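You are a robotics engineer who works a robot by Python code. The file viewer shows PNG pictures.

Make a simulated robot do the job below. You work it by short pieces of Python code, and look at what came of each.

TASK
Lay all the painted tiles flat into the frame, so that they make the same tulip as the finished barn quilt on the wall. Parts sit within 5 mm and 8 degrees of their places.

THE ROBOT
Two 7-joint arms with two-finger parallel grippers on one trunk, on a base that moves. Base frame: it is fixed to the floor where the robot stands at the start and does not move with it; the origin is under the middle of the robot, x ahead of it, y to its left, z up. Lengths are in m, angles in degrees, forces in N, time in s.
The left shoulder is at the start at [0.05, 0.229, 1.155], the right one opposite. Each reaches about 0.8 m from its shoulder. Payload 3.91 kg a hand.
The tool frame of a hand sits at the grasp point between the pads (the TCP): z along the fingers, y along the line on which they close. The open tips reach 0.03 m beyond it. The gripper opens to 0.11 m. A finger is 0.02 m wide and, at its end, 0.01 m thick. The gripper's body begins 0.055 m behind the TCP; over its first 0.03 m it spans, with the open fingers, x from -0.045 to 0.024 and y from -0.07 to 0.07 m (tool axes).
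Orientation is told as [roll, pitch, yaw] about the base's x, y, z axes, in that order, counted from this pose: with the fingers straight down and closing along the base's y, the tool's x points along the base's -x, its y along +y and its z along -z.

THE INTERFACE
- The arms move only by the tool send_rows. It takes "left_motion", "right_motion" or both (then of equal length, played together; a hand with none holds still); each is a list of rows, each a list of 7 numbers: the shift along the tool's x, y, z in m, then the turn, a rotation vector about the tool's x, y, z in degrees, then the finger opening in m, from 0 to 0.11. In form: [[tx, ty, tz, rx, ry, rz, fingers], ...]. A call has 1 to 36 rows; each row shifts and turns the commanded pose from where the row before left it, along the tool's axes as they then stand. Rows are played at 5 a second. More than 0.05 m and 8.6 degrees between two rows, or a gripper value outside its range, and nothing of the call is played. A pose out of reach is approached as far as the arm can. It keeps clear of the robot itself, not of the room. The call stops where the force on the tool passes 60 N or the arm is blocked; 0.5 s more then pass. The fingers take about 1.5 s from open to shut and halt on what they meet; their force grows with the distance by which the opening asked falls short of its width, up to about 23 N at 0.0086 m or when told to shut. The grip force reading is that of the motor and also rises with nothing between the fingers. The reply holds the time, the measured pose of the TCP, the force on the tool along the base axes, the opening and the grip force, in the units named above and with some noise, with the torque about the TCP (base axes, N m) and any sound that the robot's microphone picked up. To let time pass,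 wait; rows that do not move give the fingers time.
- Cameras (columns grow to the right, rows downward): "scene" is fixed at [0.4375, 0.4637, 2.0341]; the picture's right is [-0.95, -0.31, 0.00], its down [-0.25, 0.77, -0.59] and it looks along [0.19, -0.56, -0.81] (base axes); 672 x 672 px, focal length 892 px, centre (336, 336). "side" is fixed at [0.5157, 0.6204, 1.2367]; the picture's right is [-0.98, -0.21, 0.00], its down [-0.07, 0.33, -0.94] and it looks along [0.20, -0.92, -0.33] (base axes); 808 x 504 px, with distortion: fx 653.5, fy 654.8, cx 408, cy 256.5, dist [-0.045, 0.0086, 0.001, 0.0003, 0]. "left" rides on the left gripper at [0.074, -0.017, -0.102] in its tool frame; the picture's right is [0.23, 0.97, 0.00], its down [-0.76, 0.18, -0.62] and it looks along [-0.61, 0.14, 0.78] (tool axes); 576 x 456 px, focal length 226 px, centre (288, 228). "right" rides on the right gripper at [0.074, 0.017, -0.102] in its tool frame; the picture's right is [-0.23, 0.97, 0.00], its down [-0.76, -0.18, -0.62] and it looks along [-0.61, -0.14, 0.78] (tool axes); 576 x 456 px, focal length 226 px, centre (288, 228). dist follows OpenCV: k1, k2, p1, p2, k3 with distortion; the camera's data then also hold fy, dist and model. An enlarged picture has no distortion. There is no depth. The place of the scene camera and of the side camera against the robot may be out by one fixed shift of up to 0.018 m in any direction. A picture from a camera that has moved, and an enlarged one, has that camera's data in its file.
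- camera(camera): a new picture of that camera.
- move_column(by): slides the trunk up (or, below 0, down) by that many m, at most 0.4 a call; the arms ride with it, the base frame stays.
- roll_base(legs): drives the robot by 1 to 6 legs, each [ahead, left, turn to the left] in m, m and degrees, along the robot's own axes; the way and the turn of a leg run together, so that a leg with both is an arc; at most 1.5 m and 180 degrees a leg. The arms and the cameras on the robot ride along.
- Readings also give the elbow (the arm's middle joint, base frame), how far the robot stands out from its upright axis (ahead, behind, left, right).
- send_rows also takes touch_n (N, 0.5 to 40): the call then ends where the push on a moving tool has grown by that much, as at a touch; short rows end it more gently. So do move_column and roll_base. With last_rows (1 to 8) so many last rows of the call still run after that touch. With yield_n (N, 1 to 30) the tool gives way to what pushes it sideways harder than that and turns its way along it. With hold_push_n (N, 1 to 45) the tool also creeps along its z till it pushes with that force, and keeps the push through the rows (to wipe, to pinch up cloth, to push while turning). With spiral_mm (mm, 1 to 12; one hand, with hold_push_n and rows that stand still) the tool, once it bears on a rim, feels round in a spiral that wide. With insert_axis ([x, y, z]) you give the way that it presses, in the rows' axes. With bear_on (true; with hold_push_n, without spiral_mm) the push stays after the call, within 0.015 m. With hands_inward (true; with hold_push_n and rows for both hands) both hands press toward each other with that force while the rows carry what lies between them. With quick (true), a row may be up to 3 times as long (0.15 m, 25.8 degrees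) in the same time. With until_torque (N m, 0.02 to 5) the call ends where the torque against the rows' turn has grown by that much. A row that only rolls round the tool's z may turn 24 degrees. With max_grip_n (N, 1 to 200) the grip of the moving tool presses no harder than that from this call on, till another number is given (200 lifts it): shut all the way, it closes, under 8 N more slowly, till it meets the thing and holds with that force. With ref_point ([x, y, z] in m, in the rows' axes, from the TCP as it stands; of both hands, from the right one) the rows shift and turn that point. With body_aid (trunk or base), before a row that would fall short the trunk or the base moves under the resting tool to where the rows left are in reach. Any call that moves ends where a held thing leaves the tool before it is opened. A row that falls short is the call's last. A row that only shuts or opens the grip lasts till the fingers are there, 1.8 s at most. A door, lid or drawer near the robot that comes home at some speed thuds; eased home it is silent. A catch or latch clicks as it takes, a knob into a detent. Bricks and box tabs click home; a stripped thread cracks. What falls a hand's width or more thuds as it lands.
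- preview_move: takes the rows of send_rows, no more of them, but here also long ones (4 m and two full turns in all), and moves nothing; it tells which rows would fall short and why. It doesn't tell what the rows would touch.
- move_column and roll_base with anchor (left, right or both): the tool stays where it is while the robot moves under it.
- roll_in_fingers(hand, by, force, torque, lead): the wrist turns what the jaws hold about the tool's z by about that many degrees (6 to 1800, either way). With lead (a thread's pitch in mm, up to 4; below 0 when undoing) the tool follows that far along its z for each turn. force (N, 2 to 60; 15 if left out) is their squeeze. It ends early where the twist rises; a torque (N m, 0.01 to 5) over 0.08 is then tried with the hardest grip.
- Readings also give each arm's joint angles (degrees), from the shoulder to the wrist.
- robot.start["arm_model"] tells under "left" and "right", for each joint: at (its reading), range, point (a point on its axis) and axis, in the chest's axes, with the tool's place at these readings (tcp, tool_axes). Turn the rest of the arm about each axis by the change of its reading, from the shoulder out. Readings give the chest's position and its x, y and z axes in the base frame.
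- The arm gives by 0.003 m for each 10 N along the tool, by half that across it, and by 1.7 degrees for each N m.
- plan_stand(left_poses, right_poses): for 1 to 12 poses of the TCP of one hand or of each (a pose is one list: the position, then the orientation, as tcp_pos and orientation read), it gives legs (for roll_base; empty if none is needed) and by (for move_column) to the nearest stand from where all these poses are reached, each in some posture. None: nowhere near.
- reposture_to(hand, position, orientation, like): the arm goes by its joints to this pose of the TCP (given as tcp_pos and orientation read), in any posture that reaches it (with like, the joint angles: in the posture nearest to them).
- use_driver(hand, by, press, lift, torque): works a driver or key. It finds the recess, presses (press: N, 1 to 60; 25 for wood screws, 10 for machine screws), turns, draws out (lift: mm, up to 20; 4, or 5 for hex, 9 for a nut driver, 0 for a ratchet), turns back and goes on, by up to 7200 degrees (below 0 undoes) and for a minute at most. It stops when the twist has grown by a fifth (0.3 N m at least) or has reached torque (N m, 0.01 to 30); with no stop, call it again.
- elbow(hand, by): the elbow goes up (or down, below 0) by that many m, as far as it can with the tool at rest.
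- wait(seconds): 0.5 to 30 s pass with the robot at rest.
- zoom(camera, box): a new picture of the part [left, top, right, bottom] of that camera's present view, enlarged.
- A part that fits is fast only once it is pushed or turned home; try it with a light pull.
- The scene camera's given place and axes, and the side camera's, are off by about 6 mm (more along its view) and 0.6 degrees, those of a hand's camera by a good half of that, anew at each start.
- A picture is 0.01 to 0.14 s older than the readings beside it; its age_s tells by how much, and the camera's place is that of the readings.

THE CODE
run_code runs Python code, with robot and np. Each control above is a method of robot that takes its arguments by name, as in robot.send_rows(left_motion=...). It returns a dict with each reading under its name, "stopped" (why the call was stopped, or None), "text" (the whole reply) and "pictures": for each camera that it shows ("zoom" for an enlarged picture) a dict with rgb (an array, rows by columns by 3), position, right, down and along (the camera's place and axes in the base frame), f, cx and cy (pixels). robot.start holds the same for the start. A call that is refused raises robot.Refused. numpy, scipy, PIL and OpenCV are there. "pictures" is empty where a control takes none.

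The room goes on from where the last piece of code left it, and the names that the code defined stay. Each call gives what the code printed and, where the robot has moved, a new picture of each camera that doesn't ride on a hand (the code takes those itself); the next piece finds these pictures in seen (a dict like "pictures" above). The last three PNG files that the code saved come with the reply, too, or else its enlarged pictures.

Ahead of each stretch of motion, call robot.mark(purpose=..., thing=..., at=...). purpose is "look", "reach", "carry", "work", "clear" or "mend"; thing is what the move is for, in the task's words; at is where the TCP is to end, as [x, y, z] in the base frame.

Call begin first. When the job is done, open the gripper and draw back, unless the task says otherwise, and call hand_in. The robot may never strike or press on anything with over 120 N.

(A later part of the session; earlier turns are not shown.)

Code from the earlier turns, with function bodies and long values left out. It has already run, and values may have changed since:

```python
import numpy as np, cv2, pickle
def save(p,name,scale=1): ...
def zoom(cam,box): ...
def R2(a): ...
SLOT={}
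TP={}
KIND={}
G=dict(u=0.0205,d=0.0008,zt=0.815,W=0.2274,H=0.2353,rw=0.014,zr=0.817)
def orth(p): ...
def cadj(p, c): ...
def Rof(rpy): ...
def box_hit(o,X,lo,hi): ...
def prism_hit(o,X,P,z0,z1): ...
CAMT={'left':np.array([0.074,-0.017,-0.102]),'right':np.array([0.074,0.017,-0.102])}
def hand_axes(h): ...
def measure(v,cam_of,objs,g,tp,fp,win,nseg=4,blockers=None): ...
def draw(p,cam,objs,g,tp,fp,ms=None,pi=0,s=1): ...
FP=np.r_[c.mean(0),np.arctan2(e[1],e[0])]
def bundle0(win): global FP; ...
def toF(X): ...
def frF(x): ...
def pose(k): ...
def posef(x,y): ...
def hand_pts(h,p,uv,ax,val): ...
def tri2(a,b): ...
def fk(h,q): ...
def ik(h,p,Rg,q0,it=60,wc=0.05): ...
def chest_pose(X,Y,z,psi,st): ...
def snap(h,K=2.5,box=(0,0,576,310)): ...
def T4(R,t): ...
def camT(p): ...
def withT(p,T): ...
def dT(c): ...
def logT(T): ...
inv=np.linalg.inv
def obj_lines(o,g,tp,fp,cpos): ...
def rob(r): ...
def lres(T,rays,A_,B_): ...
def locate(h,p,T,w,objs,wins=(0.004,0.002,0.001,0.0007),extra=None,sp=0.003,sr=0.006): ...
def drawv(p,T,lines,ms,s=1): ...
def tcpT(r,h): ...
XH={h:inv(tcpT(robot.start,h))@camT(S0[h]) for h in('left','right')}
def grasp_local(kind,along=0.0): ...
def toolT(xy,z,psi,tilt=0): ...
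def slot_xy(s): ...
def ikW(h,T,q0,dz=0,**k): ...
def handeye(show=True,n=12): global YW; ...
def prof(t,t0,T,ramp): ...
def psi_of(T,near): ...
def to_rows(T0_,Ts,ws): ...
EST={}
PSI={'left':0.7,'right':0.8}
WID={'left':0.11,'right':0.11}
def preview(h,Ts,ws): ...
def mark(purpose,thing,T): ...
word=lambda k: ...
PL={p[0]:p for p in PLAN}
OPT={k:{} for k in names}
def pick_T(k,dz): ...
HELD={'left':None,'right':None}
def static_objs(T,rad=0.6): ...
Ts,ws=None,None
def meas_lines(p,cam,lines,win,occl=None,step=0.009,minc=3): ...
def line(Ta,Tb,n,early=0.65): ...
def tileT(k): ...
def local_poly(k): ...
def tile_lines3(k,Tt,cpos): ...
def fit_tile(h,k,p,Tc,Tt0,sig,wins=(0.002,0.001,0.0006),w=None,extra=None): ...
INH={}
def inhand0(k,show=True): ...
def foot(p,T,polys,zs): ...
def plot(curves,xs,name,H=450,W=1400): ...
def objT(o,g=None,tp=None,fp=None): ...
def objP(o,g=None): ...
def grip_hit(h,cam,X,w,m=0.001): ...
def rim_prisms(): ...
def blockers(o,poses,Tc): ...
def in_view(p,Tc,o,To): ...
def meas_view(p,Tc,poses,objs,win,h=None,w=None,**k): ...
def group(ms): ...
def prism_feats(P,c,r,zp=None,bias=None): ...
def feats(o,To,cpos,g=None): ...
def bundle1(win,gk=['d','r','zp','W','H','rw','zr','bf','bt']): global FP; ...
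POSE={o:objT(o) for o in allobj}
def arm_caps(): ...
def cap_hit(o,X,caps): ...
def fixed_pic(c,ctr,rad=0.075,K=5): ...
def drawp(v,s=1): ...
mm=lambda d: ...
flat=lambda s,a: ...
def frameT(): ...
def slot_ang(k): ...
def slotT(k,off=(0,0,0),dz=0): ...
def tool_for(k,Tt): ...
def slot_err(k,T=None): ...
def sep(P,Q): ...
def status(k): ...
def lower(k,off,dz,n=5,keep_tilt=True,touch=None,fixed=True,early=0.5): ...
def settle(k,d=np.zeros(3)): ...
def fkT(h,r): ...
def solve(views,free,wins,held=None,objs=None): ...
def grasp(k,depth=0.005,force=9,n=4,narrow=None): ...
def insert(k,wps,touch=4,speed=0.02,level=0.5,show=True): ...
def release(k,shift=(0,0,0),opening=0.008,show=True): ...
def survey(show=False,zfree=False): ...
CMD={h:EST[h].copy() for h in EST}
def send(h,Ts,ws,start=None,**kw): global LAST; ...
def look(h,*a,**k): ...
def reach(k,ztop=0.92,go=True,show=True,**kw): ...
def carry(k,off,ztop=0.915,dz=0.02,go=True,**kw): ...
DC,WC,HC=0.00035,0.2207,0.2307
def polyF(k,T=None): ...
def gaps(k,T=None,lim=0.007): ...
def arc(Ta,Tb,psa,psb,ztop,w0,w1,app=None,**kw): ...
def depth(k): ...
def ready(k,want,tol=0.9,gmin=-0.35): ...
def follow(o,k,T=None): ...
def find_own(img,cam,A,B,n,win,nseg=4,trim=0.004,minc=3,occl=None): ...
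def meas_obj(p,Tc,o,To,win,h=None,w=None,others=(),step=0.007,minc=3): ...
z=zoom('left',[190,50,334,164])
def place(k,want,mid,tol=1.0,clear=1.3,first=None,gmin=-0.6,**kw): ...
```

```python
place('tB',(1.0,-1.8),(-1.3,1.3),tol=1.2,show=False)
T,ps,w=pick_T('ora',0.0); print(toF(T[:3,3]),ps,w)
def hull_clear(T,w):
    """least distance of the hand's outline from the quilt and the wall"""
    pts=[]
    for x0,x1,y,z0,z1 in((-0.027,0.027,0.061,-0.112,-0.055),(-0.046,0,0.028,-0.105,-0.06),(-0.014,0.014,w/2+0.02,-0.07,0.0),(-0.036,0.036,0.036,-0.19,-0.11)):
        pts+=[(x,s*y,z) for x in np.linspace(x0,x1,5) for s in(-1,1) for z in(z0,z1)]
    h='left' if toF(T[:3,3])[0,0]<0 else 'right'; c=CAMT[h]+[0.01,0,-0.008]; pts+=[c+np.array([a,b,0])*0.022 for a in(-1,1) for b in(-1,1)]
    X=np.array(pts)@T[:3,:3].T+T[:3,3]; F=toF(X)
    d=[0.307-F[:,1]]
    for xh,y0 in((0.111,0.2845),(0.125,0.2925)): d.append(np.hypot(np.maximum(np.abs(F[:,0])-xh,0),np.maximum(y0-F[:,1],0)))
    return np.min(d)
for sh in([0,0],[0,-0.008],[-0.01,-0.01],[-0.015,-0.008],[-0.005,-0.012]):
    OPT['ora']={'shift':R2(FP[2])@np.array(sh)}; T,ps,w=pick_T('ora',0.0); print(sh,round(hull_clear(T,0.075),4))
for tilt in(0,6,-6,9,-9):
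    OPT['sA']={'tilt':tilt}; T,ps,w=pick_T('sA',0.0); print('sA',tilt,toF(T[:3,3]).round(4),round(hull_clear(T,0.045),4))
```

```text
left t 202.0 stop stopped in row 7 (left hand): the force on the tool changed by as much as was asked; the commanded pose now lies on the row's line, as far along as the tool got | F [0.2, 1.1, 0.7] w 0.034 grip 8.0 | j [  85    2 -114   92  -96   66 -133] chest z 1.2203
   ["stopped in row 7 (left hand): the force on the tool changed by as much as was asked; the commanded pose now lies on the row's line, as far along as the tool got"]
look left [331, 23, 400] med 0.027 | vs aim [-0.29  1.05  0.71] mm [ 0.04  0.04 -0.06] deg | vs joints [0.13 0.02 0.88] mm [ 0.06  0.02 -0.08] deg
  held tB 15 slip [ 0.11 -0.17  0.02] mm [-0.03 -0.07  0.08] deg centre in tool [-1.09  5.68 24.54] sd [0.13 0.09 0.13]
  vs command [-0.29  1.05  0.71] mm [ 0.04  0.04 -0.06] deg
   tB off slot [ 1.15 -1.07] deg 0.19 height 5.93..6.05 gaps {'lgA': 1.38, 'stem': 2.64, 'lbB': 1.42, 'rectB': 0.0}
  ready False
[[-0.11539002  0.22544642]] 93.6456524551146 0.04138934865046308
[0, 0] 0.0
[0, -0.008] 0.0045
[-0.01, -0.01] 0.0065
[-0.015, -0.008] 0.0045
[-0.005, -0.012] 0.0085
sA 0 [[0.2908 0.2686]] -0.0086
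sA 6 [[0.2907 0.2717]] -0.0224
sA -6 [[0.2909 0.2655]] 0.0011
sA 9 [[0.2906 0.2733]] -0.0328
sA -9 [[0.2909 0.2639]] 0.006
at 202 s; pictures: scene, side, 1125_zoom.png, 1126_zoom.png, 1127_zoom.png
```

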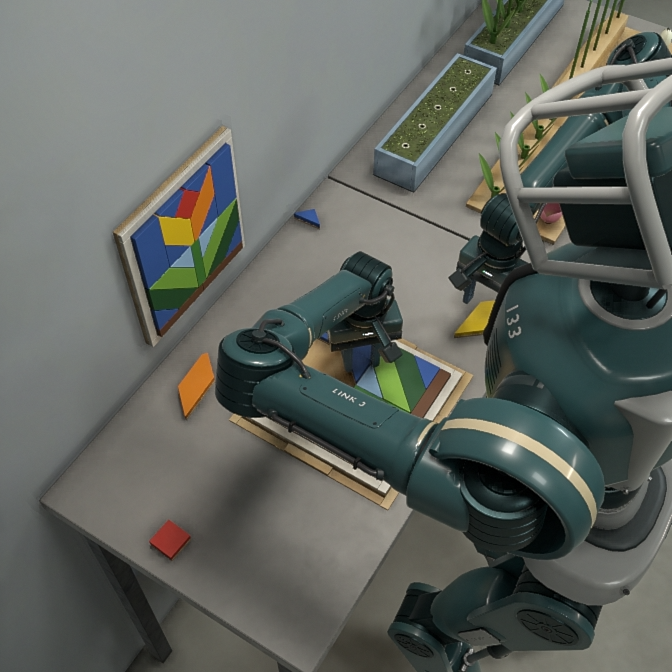

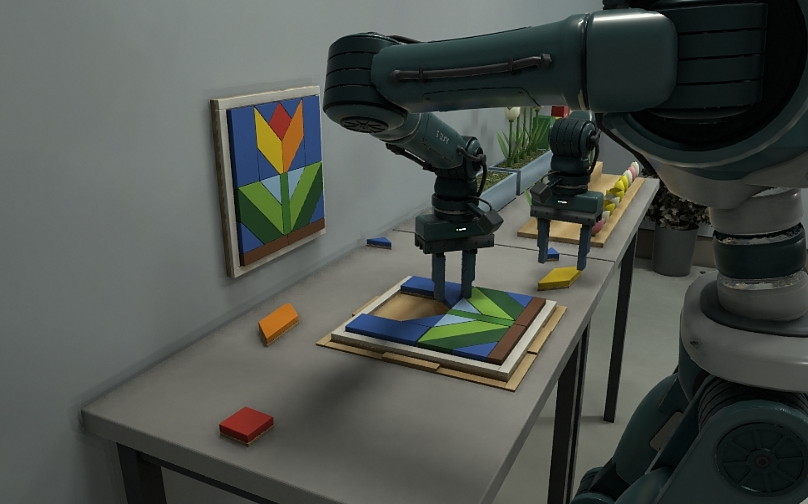

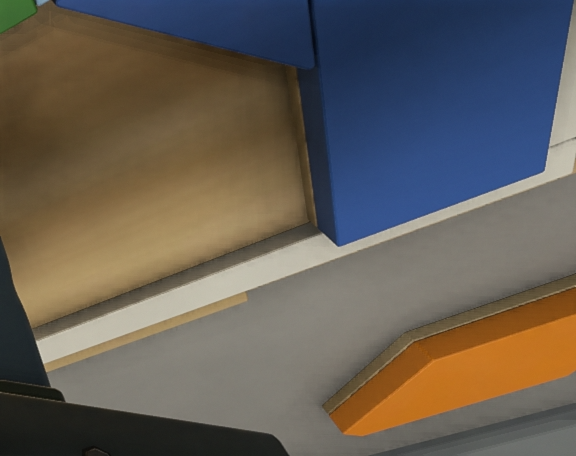

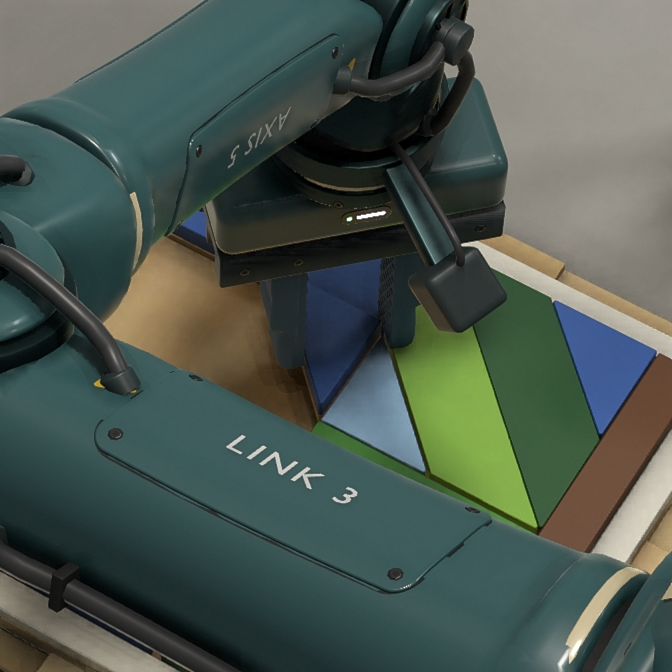

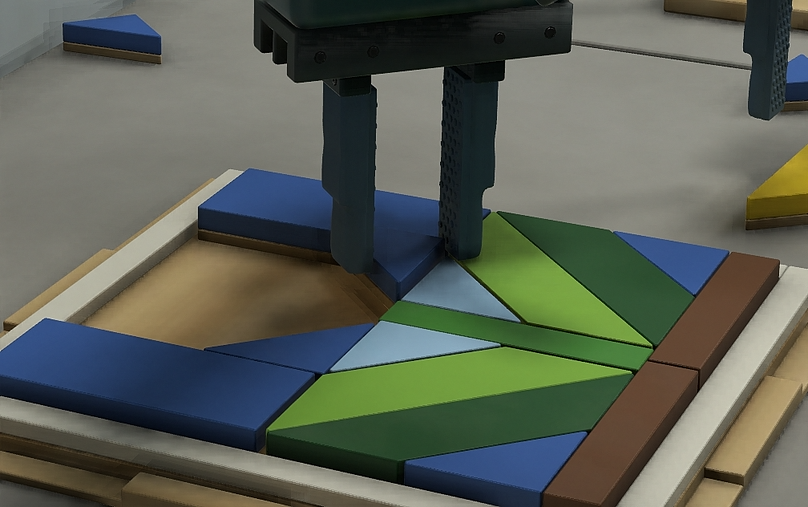

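```python
release('tB',(-0.3,0,0.4)); survey(show=True)
```

```text
left t 202.9 stop None | F [-0.5, -0.4, 0.5] w 0.0418 grip 0.0 | j [  85    2 -114   92  -96   66 -133] chest z 1.2203
look left [349, 25, 403] med 0.029 | vs aim [-0.22 -0.22  0.37] mm [ 0.02 -0.01 -0.  ] deg | vs joints [ 0.14 -0.09  0.85] mm [ 0.08  0.01 -0.08] deg
  shifted tB [ 0.31 -0.17 -0.  ] mm [ 0.   -0.   -0.31] deg
  vs command [-0.22 -0.22  0.37] mm [ 0.02 -0.01 -0.  ] deg
   tB off slot [ 1.17 -0.75] deg -0.11 height 0.00..0.00 gaps {'lgA': 1.6, 'stem': 2.59, 'lbB': 1.7, 'rectB': 0.12}
survey [54, 613] {'brA': [-0.7, -0.7, -0.1], 'brB': [0.4, -0.8, 0.1], 'tA': [-0.8, -0.9, 0.0], 'tC': [0.7, -0.8, 0.0], 'dgB': [-0.6, -1.1, 0.1], 'lgB': [-1.1, -1.9, 0.0], 'dgA': [1.0, -2.2, 0.2], 'lgA': [1.5, -1.5, -0.0], 'stem': [-0.0, -1.2, -0.0], 'lbA': [0.5, -2.4, 0.0], 'rectA': [-0.9, -0.1, -0.1], 'lbB': [0.5, -2.0, 0.3], 'rectB': [0.6, -1.6, -0.0], 'tD': [-0.2, -3.6, 0.2], 'tB': [1.0, -0.9, -0.1]}
  shifted dgA [-1.02 -0.29  0.  ] mm [0.   0.   0.11] deg
at 203 s; pictures: scene, side, left.png, sv0.png, sv1.png
```

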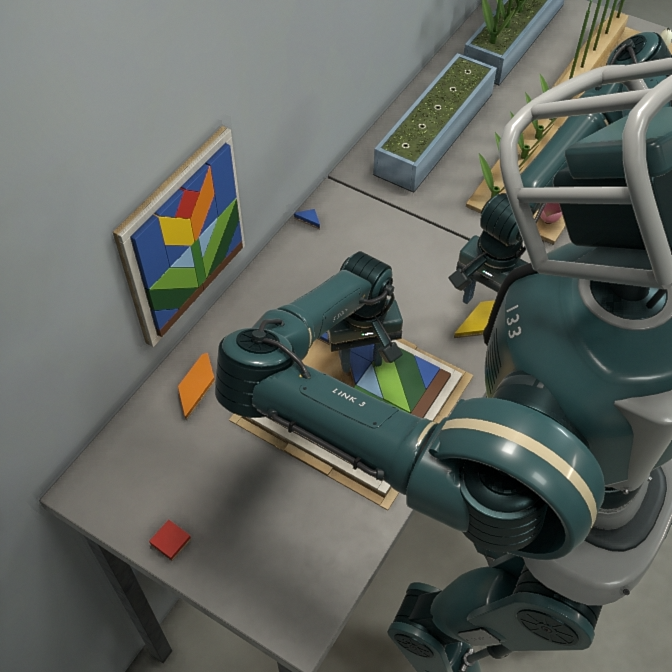

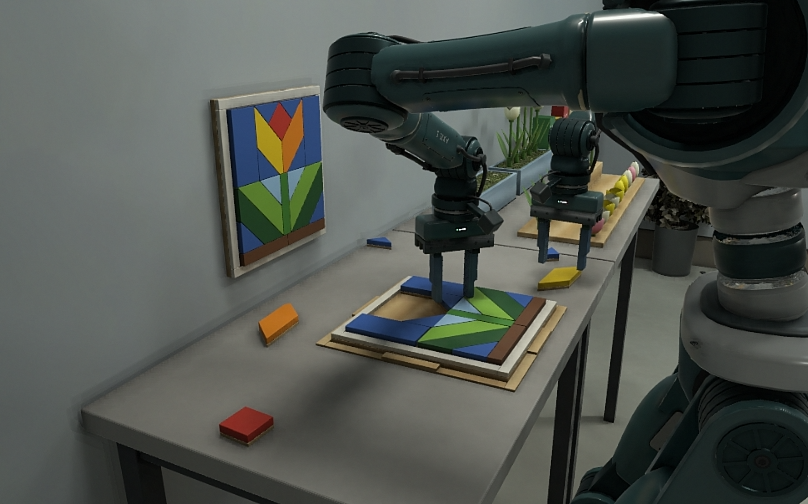

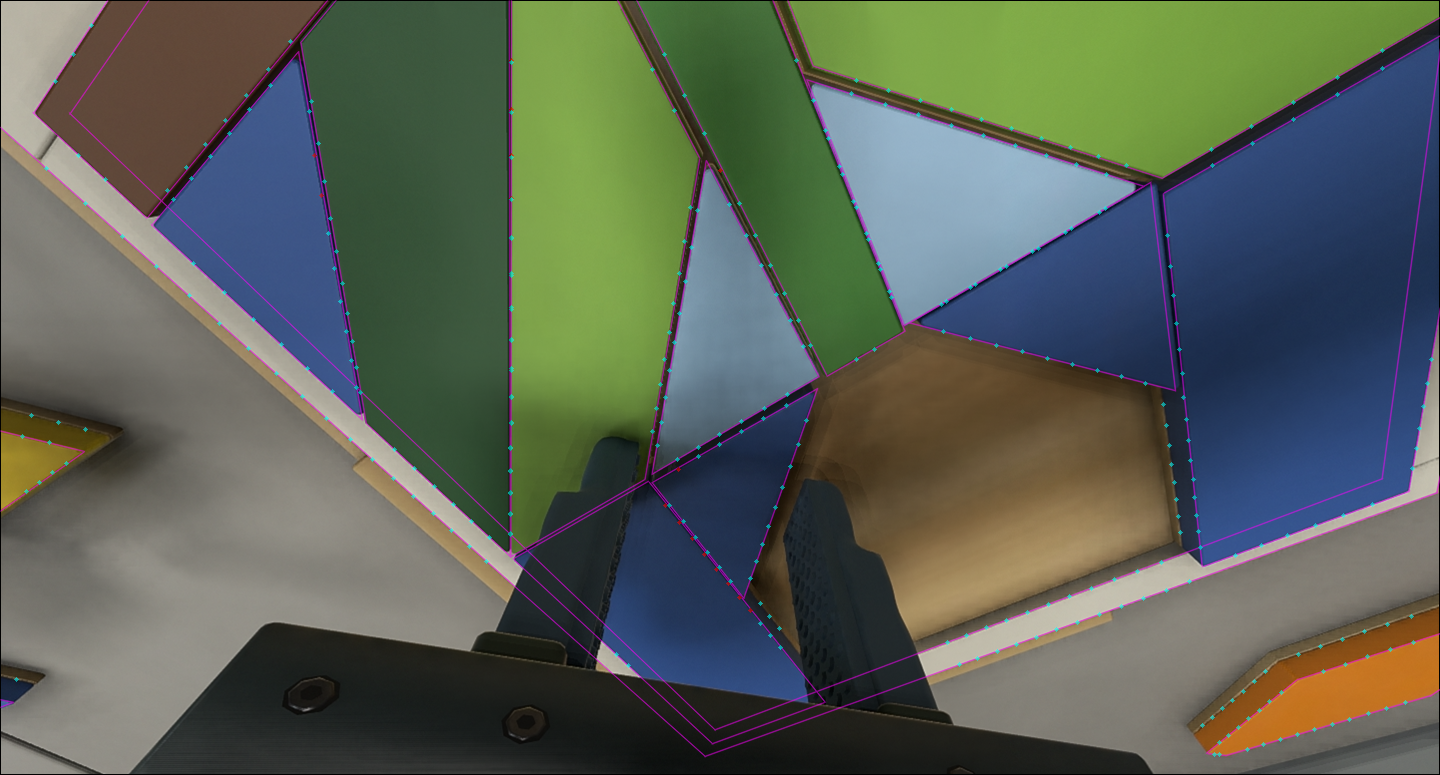

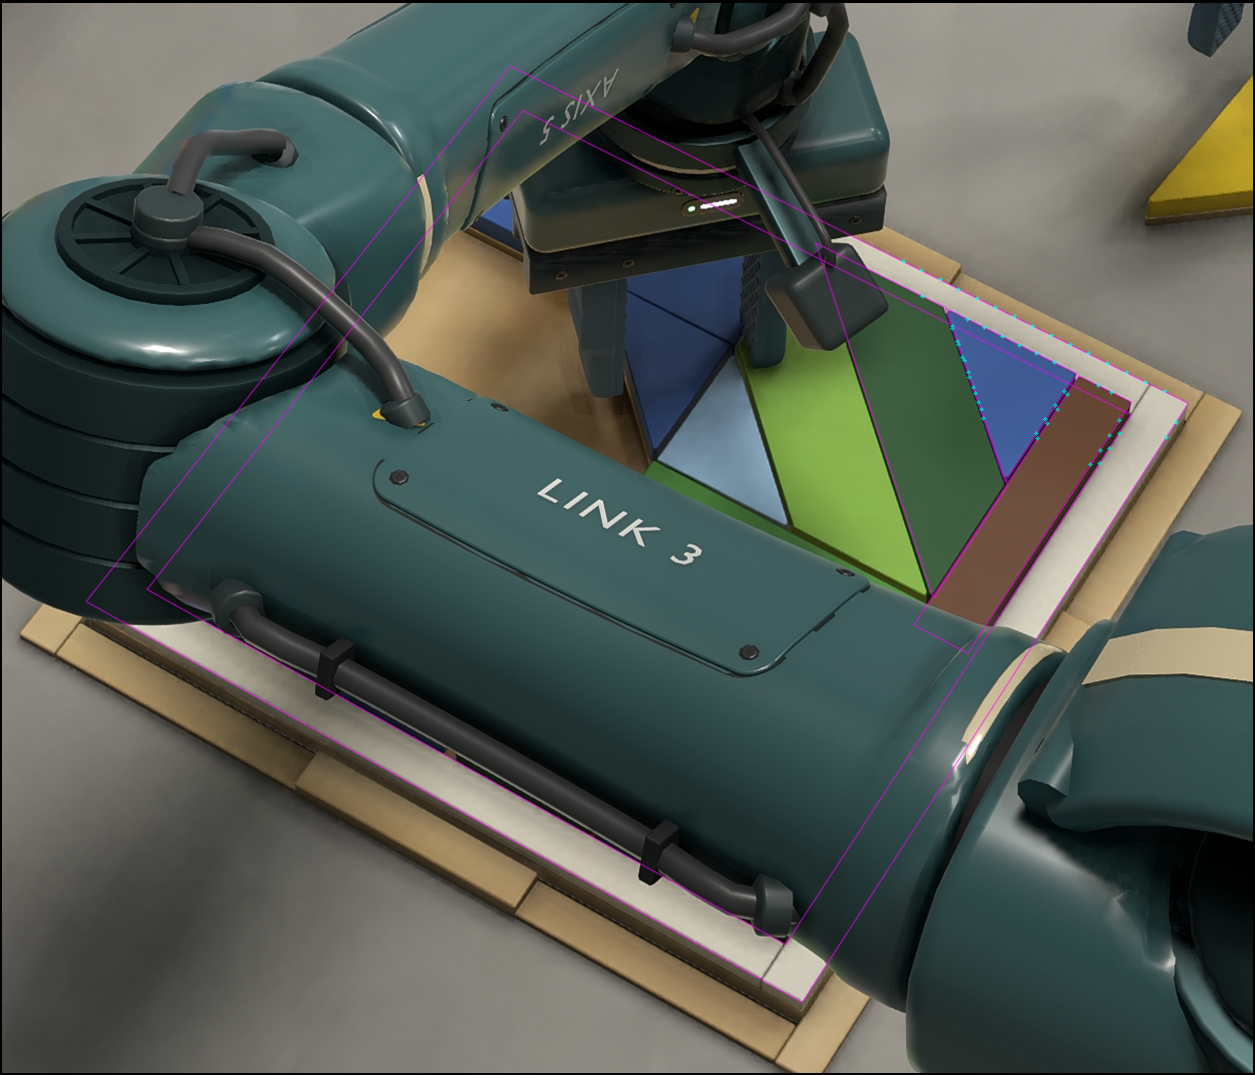

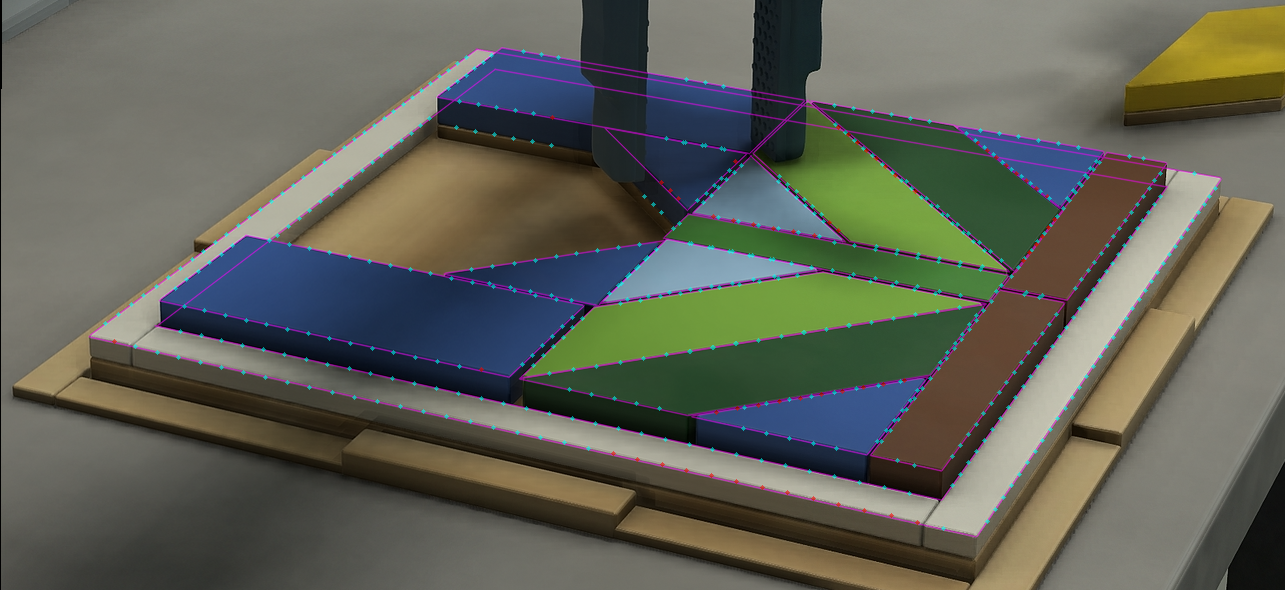

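```python
k='ora'; h='left'
print('TP',TP[k],toF(np.r_[TP[k][:2],0]),'w',grasp_local(KIND[k]), 'corners',toF(np.c_[objP(k)@POSE[k][:2,:2].T+POSE[k][:2,3],np.zeros(4)]).round(4))
for sh in [(0,0),(-0.005,-0.006),(-0.005,-0.012),(-0.010,-0.012),(-0.015,-0.012)]:
    OPT[k]={'shift':R2(FP[2])@np.array(sh),'open':0.034}
    T,ps,w=pick_T(k,-0.005); loc=inv(T)@POSE[k]
    print(sh,'clear %.1f'%(hull_clear(T,w+0.034)*1000),'ps %.1f'%ps,'tile in tool',(loc[:3,3]*1000).round(1), 'x axis F',(R2(FP[2]).T@T[:2,0]).round(2),'y axis F',(R2(FP[2]).T@T[:2,1]).round(2))
OPT[k]={'shift':R2(FP[2])@np.array([-0.005,-0.012]),'open':0.034}
T,ps,w=pick_T(k,0.018); S=CMD[h].copy()
for kw in [{},{'bow':(-0.02,-0.04)},{'bow':(-0.04,-0.04)}]:
    Ts,ws=arc(S,T,PSI[h],ps,0.92,WID[h],w+0.034,**kw)
    print(kw,[round(hull_clear(a,b)*1000) for a,b in zip(Ts,ws)])
print(robot.preview_move(left_motion=to_rows(S,Ts,ws))['text'])
z=zoom('side',(180,180,420,380)); save(z,'z.png')
```

```text
Traceback (most recent call last):
  File "code81", line 2, in <module>
    print('TP',TP[k],toF(np.r_[TP[k][:2],0]),'w',grasp_local(KIND[k]), 'corners',toF(np.c_[objP(k)@POSE[k][:2,:2].T+POSE[k][:2,3],np.zeros(4)]).round(4))
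                                                                                     ~~~~~^^^^^^^^^^^^^^^^^^^^^^^^^^^^^^^^^^^^^^^^^^^^^^^^^^^^
ValueError: all the input array dimensions except for the concatenation axis must match exactly, but along dimension 0, the array at index 0 has size 5 and the array at index 1 has size 4
at 203 s; pictures: none, as the robot has not moved
```

```python
k='ora'; h='left'
P=objP(k)@POSE[k][:2,:2].T+POSE[k][:2,3]
print('TP',TP[k],toF(np.r_[TP[k][:2],0]),'w',grasp_local(KIND[k]), 'corners',toF(np.c_[P,np.zeros(len(P))]).round(4))
for sh in [(0,0),(-0.005,-0.006),(-0.005,-0.012),(-0.010,-0.012),(-0.015,-0.012)]:
    OPT[k]={'shift':R2(FP[2])@np.array(sh),'open':0.034}
    T,ps,w=pick_T(k,-0.005); loc=inv(T)@POSE[k]
    print(sh,'clear %.1f'%(hull_clear(T,w+0.034)*1000),'ps %.1f'%ps,'tile in tool',(loc[:3,3]*1000).round(1), 'x axis F',(R2(FP[2]).T@T[:2,0]).round(2),'y axis F',(R2(FP[2]).T@T[:2,1]).round(2))
OPT[k]={'shift':R2(FP[2])@np.array([-0.005,-0.012]),'open':0.034}
T,ps,w=pick_T(k,0.018); S=CMD[h].copy()
for kw in [{},{'bow':(-0.02,-0.04)},{'bow':(-0.04,-0.04)}]:
    Ts,ws=arc(S,T,PSI[h],ps,0.92,WID[h],w+0.034,**kw)
    print(kw,[round(hull_clear(a,b)*1000) for a,b in zip(Ts,ws)])
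print(robot.preview_move(left_motion=to_rows(S,Ts,ws))['text'])
z=zoom('side',(180,180,420,380)); save(z,'z.png')
```

```text
TP [ 0.88914759 -0.21298763  0.60910373] [[-0.11537314  0.22518138]] w (array([ 0.00018779, -0.00018779]), np.float64(0.04138934865046308)) corners [[-0.0923  0.2062]
 [-0.0598  0.2432]
 [-0.0667  0.2493]
 [-0.1369  0.2448]
 [-0.1755  0.2009]]
(0, 0) clear 0.0 ps 93.6 tile in tool [ 0.   0.3 25. ] x axis F [1.   0.06] y axis F [ 0.06 -1.  ]
(-0.005, -0.006) clear 2.5 ps 93.6 tile in tool [ 5.4 -5.4 25. ] x axis F [1.   0.06] y axis F [ 0.06 -1.  ]
(-0.005, -0.012) clear 8.5 ps 93.6 tile in tool [  5.8 -11.4  25. ] x axis F [1.   0.06] y axis F [ 0.06 -1.  ]
(-0.01, -0.012) clear 8.5 ps 93.6 tile in tool [ 10.7 -11.1  25. ] x axis F [1.   0.06] y axis F [ 0.06 -1.  ]
(-0.015, -0.012) clear 8.5 ps 93.6 tile in tool [ 15.7 -10.8  25. ] x axis F [1.   0.06] y axis F [ 0.06 -1.  ]
{} [208, 208, 207, 204, 197, 189, 179, 170, 161, 149, 135, 122, 110, 94, 79, 65, 52, 41, 31, 23, 14, 9, 8, 8]
{'bow': (-0.02, -0.04)} [208, 208, 208, 208, 208, 206, 202, 198, 195, 185, 174, 162, 149, 132, 115, 97, 80, 63, 47, 33, 16, 9, 8, 8]
{'bow': (-0.04, -0.04)} [208, 208, 208, 208, 208, 206, 202, 198, 195, 185, 174, 162, 149, 132, 115, 97, 80, 63, 48, 33, 16, 9, 8, 8]
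every row is in reach
at 203 s; pictures: scene, side, z.png
```

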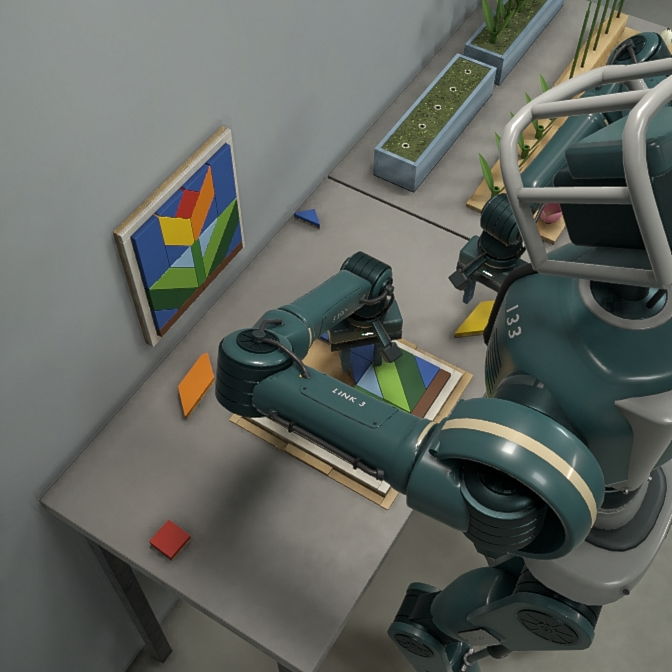

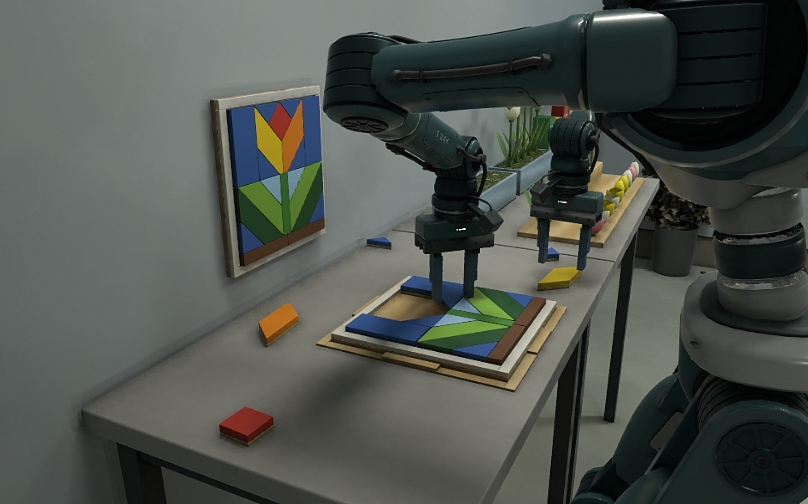

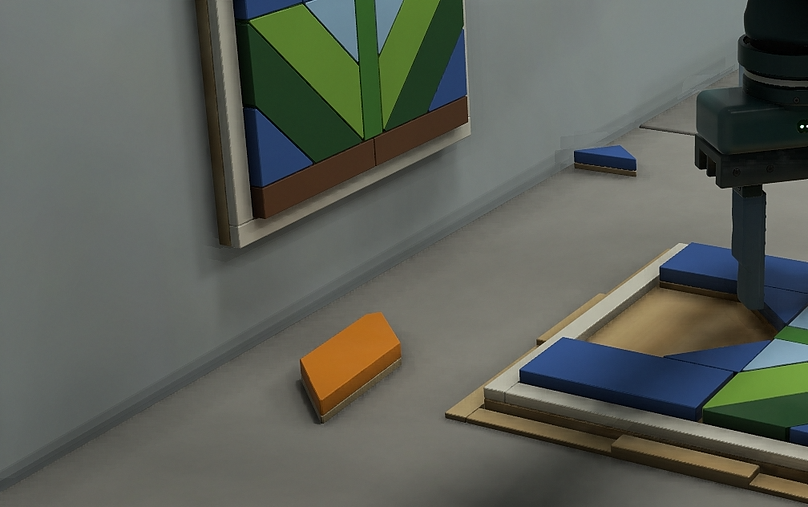

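```python
OPT['ora']={'shift':R2(FP[2])@np.array([-0.002,-0.0155]),'open':0.042}
T,ps,w=pick_T('ora',0.018); Ts,ws=arc(CMD['left'].copy(),T,PSI['left'],ps,0.915,WID['left'],w+0.042,wmax=42)
print([round(hull_clear(a,b)*1000) for a,b in zip(Ts,ws)])
reach('ora',ztop=0.915,wmax=42)
print('clear',hull_clear(EST['left'],WID['left']), 'tile in tool',((inv(EST['left'])@POSE['ora'])[:3,3]*1000).round(1))
z=zoom('side',(180,120,420,380)); save(z,'z.png')
```

```text
[208, 208, 207, 204, 197, 187, 177, 168, 160, 144, 130, 117, 103, 87, 72, 58, 46, 35, 26, 17, 12, 12, 12]
reach ora 23 every row is in reach
left t 207.9 stop None | F [0.2, -0.1, -0.6] w 0.0833 grip 0.1 | j [  83   15 -109   59  -85   69  -43] chest z 1.2221
look left [167] med 0.031 | vs aim [-0.22  0.17  0.31] mm [-0.49  0.06  0.09] deg | vs joints [ 0.07  0.79 -0.26] mm [-0.16  0.09 -0.09] deg
  vs command [-0.22  0.17  0.31] mm [-0.49  0.06  0.09] deg
clear 0.011232157237715978 tile in tool [  3.1 -15.7  47.6]
at 208 s; pictures: scene, side, left.png, z.png
```

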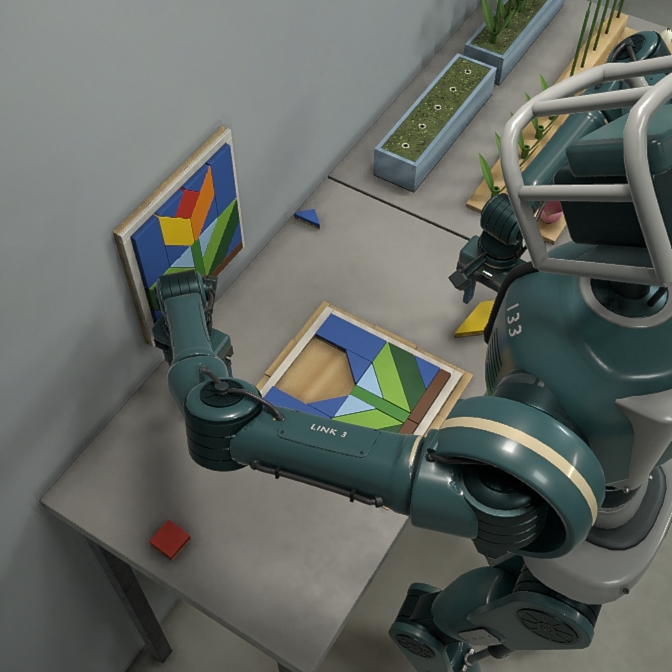

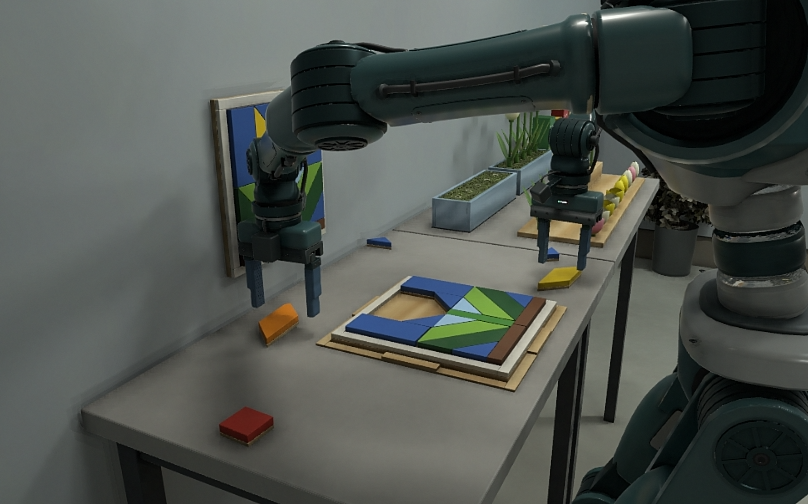

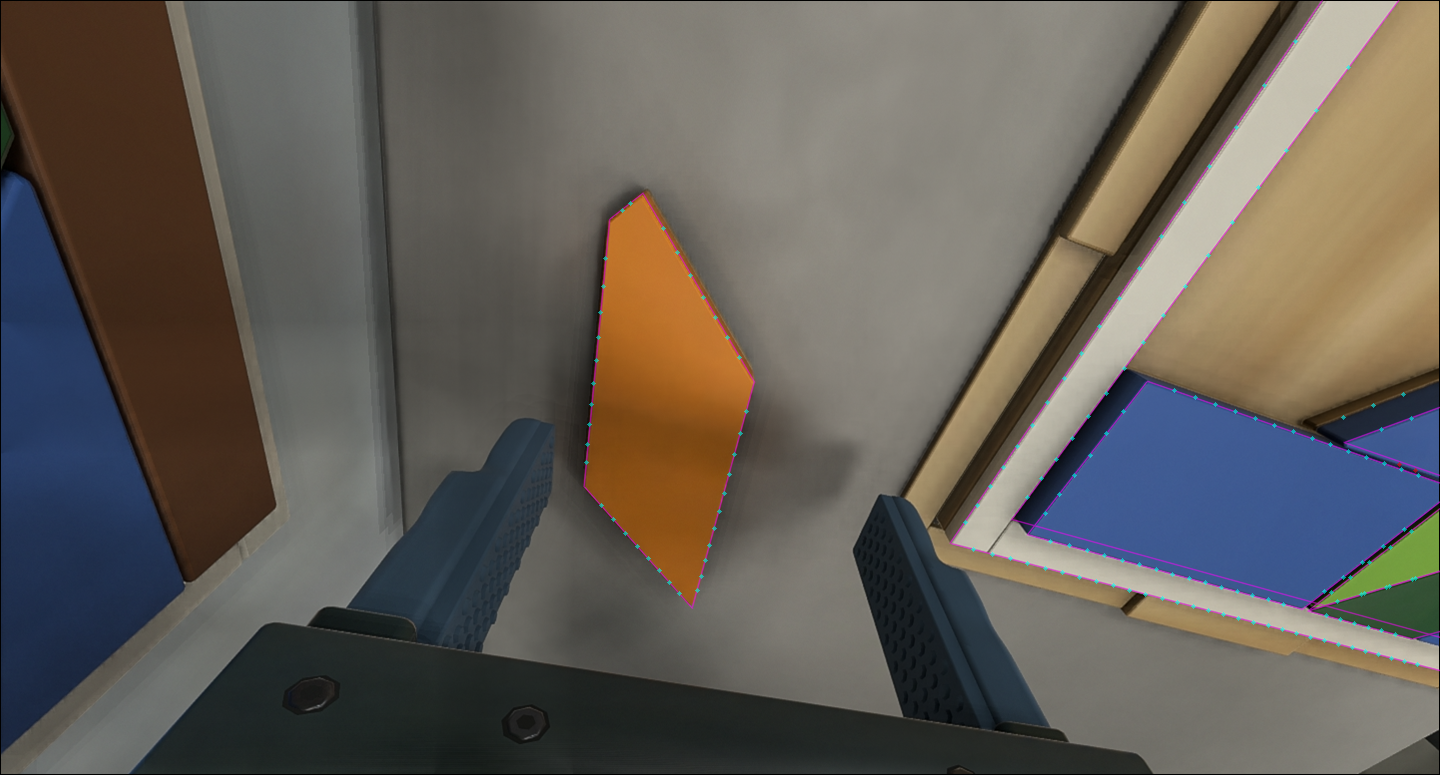

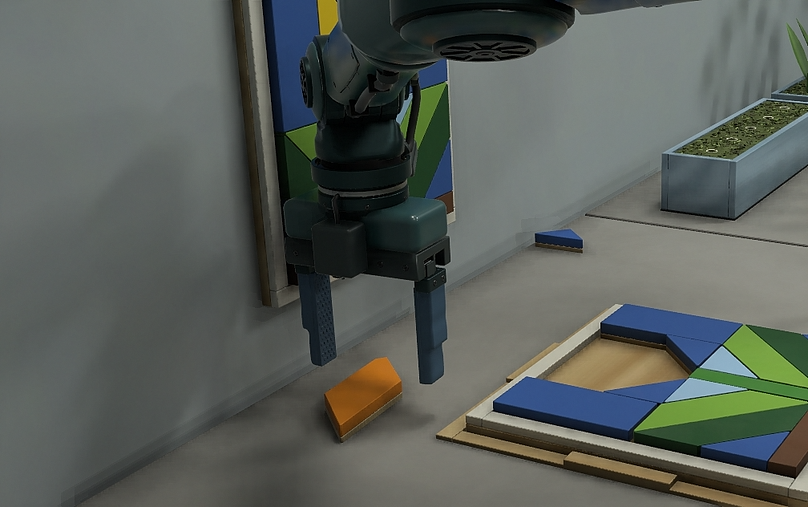

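```python
def grasp_off(k,depth=0.005,force=9,n=4):
    h=PL[k][1]; T,ps,w=pick_T(k,-depth); Ts=line(EST[h],T,n); mark('reach',word(k),T)
    r=send(h,Ts+[T],[WID[h]]*n+[0],max_grip_n=force); PSI[h]=ps; HELD[h]=k
    g=grasp_local(KIND[k])[0]; c=(inv(EST[h])@POSE[k]@np.r_[g,0,1])[:3]; d=-EST[h][:3,1]*c[1]; d[2]=0; POSE[k]=POSE[k].copy(); POSE[k][:3,3]+=d; print('drawn by',(d*1000).round(1))
    look(h,'table',show=True); ok=abs(r[h+'_width']-w)<0.003 and not r['stopped']; print('ok',ok,w); return ok
grasp_off('ora',0.005)
```

```text
left t 211.4 stop None | F [0.2, 0.3, -0.6] w 0.0414 grip 8.2 | j [  80   14 -109   56  -86   67  -44] chest z 1.2221
drawn by [-15.1   2.7   0. ]
look left [119] med 0.021 | vs aim [-0.28 -0.91  0.9 ] mm [0.25 0.21 0.19] deg | vs joints [-0.09  0.36  0.18] mm [-0.09  0.11 -0.08] deg
  held ora 30 moved [ 0.54 -0.85 -0.01] mm [-0.01  0.01 -0.18] deg centre in tool [ 3.39  0.28 24.12] sd [0.15 0.2  0.1 ]
  vs command [-0.41 -0.66  1.12] mm [-0.08  0.26  0.24] deg
ok True 0.04138934865046308
at 211 s; pictures: scene, side, left.png
```

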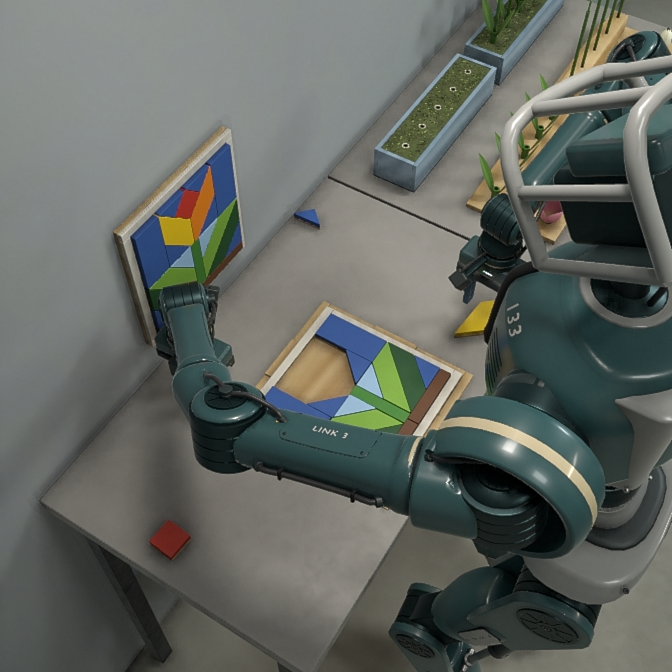

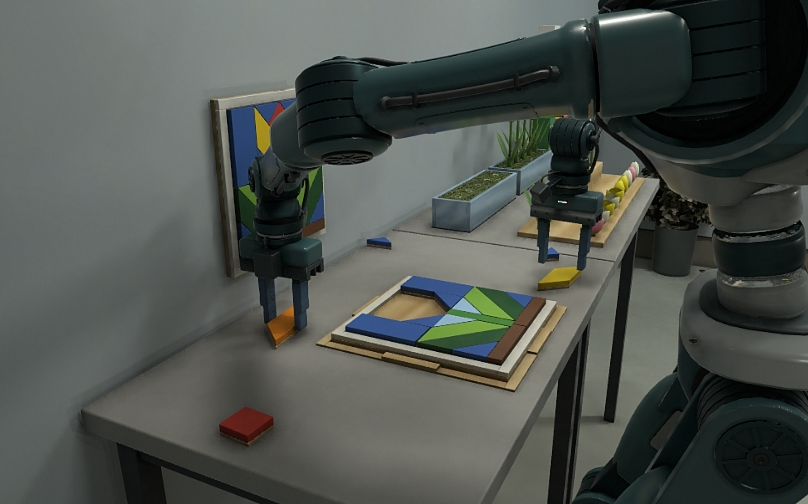

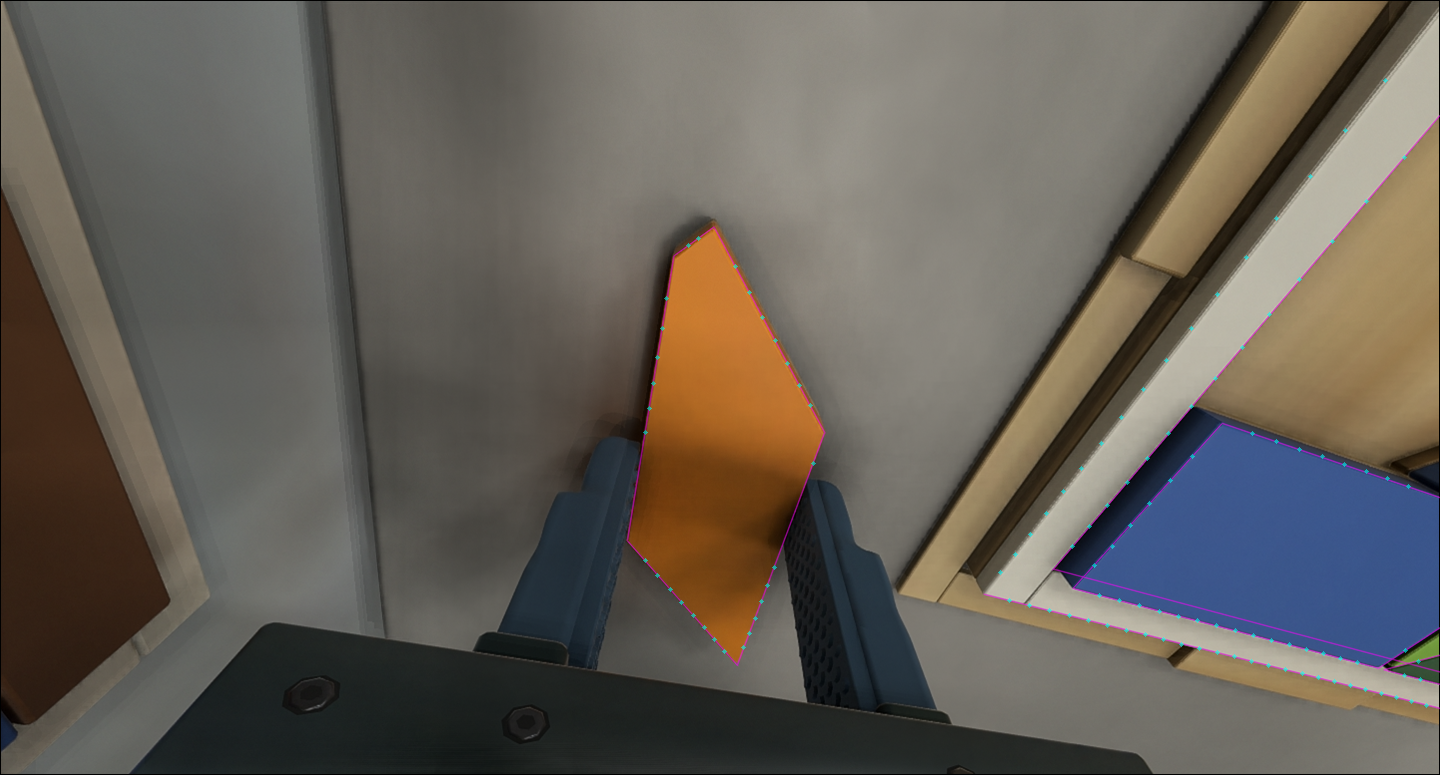

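```python
k='ora'; h='left'
for s in ['petalR','petalL','red','topL','topR','underR','underL','rectR','rectL']: print(s,(np.array(SLOT[s])*20).round(1).tolist())
print('WC,HC',WC,HC,'DC',DC)
for off in [(1.0,-1.4),(1.0,-1.0),(0.8,-1.2),(0,-1),(-1,-1),(-2,-1),(-2,0),(-3,-1),(-3,-0.5),(-4,-1)]:
    print(off,{a:round(b*1000,2) for a,b in gaps(k,slotT(k,(off[0]/1000,off[1]/1000,0))).items()})
T=tool_for(k,slotT(k,(-0.003,-0.0005,0),0.02)); ps=psi_of(T,-45)
for kw in [{},{'bow':(0,-0.02)}]:
    Ts,ws=arc(CMD[h].copy(),T,PSI[h],ps,0.915,0,0,app=(3,0),**kw); print(len(Ts),[round(hull_clear(a,0.042)*1000) for a in Ts])
    print([round((((a@XH[h]@INH[k])[2,3]-G['zt'])*1000)) for a in Ts]); print([round(toF((a@XH[h]@INH[k])[:3,3])[0,1]*1000) for a in Ts])
```

```text
petalR [[-0.0, 55.0], [-0.0, 5.0], [10.0, 5.0], [60.0, 55.0], [60.0, 115.0]]
petalL [[-60.0, 115.0], [-60.0, 55.0], [-10.0, 5.0], [0.0, 5.0], [0.0, 55.0]]
red [[0.0, 55.0], [30.0, 85.0], [0.0, 115.0], [-30.0, 85.0]]
topL [[-60.0, 115.0], [-30.0, 85.0], [0.0, 115.0]]
topR [[-0.0, 115.0], [30.0, 85.0], [60.0, 115.0]]
underR [[60.0, 55.0], [10.0, 5.0], [60.0, 5.0]]
underL [[-60.0, 5.0], [-10.0, 5.0], [-60.0, 55.0]]
rectR [[110.0, 115.0], [60.0, 115.0], [60.0, 5.0], [110.0, 5.0]]
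rectL [[-110.0, 5.0], [-60.0, 5.0], [-60.0, 115.0], [-110.0, 115.0]]
WC,HC 0.2207 0.2307 DC 0.00035
(1.0, -1.4) {'rimF': np.float64(2.59), 'stem': np.float64(0.57), 'lbB': np.float64(1.39), 'rectB': np.float64(0.24), 'tB': np.float64(0.34)}
(1.0, -1.0) {'rimF': np.float64(2.19), 'stem': np.float64(0.97), 'lbB': np.float64(1.79), 'rectB': np.float64(0.24), 'tB': np.float64(0.63)}
(0.8, -1.2) {'rimF': np.float64(2.39), 'stem': np.float64(0.77), 'lbB': np.float64(1.59), 'rectB': np.float64(0.44), 'tB': np.float64(0.63)}
(0, -1) {'rimF': np.float64(2.19), 'stem': np.float64(0.97), 'lbB': np.float64(1.92), 'rectB': np.float64(1.24), 'tB': np.float64(1.33)}
(-1, -1) {'rimF': np.float64(2.19), 'stem': np.float64(0.97), 'lbB': np.float64(2.63), 'rectB': np.float64(2.24), 'tB': np.float64(2.04)}
(-2, -1) {'rimF': np.float64(2.19), 'stem': np.float64(0.97), 'lbB': np.float64(3.34), 'rectB': np.float64(3.24), 'tB': np.float64(2.75)}
(-2, 0) {'rimF': np.float64(1.19), 'stem': np.float64(1.97), 'lbB': np.float64(4.04), 'rectB': np.float64(3.24), 'tB': np.float64(3.45)}
(-3, -1) {'rimF': np.float64(2.19), 'stem': np.float64(0.97), 'lbB': np.float64(4.04), 'rectB': np.float64(4.24), 'tB': np.float64(3.45)}
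(-3, -0.5) {'rimF': np.float64(1.69), 'stem': np.float64(1.47), 'lbB': np.float64(4.4), 'rectB': np.float64(4.24), 'tB': np.float64(3.81)}
(-4, -1) {'rimF': np.float64(2.19), 'stem': np.float64(0.97), 'lbA': np.float64(6.18), 'lbB': np.float64(4.75), 'rectB': np.float64(5.24), 'tB': np.float64(4.16)}
25 [12, 12, 12, 18, 25, 30, 38, 48, 59, 70, 83, 95, 105, 116, 128, 135, 141, 148, 156, 160, 164, 165, 165, 165, 165]
[5, 26, 47, 52, 52, 52, 52, 52, 52, 52, 52, 52, 52, 52, 52, 52, 52, 52, 52, 52, 51, 45, 36, 30, 29]
[210, 210, 210, 205, 197, 187, 178, 169, 160, 151, 142, 133, 124, 115, 106, 97, 88, 80, 71, 63, 56, 54, 54, 54, 54]
25 [12, 12, 13, 20, 31, 39, 50, 62, 75, 89, 103, 115, 125, 135, 145, 151, 154, 158, 163, 164, 165, 165, 165, 165, 165]
[5, 26, 47, 52, 52, 52, 52, 52, 52, 52, 52, 52, 52, 52, 52, 52, 52, 52, 52, 52, 51, 45, 36, 30, 29]
[210, 210, 210, 203, 191, 179, 166, 154, 143, 132, 122, 113, 104, 96, 88, 81, 75, 70, 64, 59, 55, 54, 54, 54, 54]
at 211 s; pictures: none, as the robot has not moved
```

```python
carry('ora',(-2.8,-0.5),ztop=0.91,app=(3,-0.5))
```

```text
carry ora 25 every row is in reach
left t 216.9 stop None | F [-0.1, -1.0, 0.2] w 0.0414 grip 8.1 | j [  86    5 -111   87  -92   68 -142] chest z 1.2174
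look left [284, 35, 317] med 0.037 | vs aim [-1.18 -1.05 -0.61] mm [ 0.11 -0.03  0.01] deg | vs joints [-0.51 -0.17 -0.27] mm [ 0.11 -0.07 -0.05] deg
  held ora 30 slip [ 0.35  0.11 -0.12] mm [-0.   -0.05  0.21] deg centre in tool [ 3.06  0.12 24.24] sd [0.1  0.1  0.09]
  shifted lgA [ 0.23 -0.26 -0.  ] mm [-0.    0.    0.02] deg
  vs command [-1.18 -1.05 -0.61] mm [ 0.11 -0.03  0.01] deg
   ora off slot [-0.77 -0.32] deg 0.16 height 20.42..20.57 gaps {'rimF': 1.43, 'stem': 1.43, 'lbB': 2.74, 'rectB': 2.19, 'tB': 2.3}
at 217 s; pictures: scene, side, left.png
```

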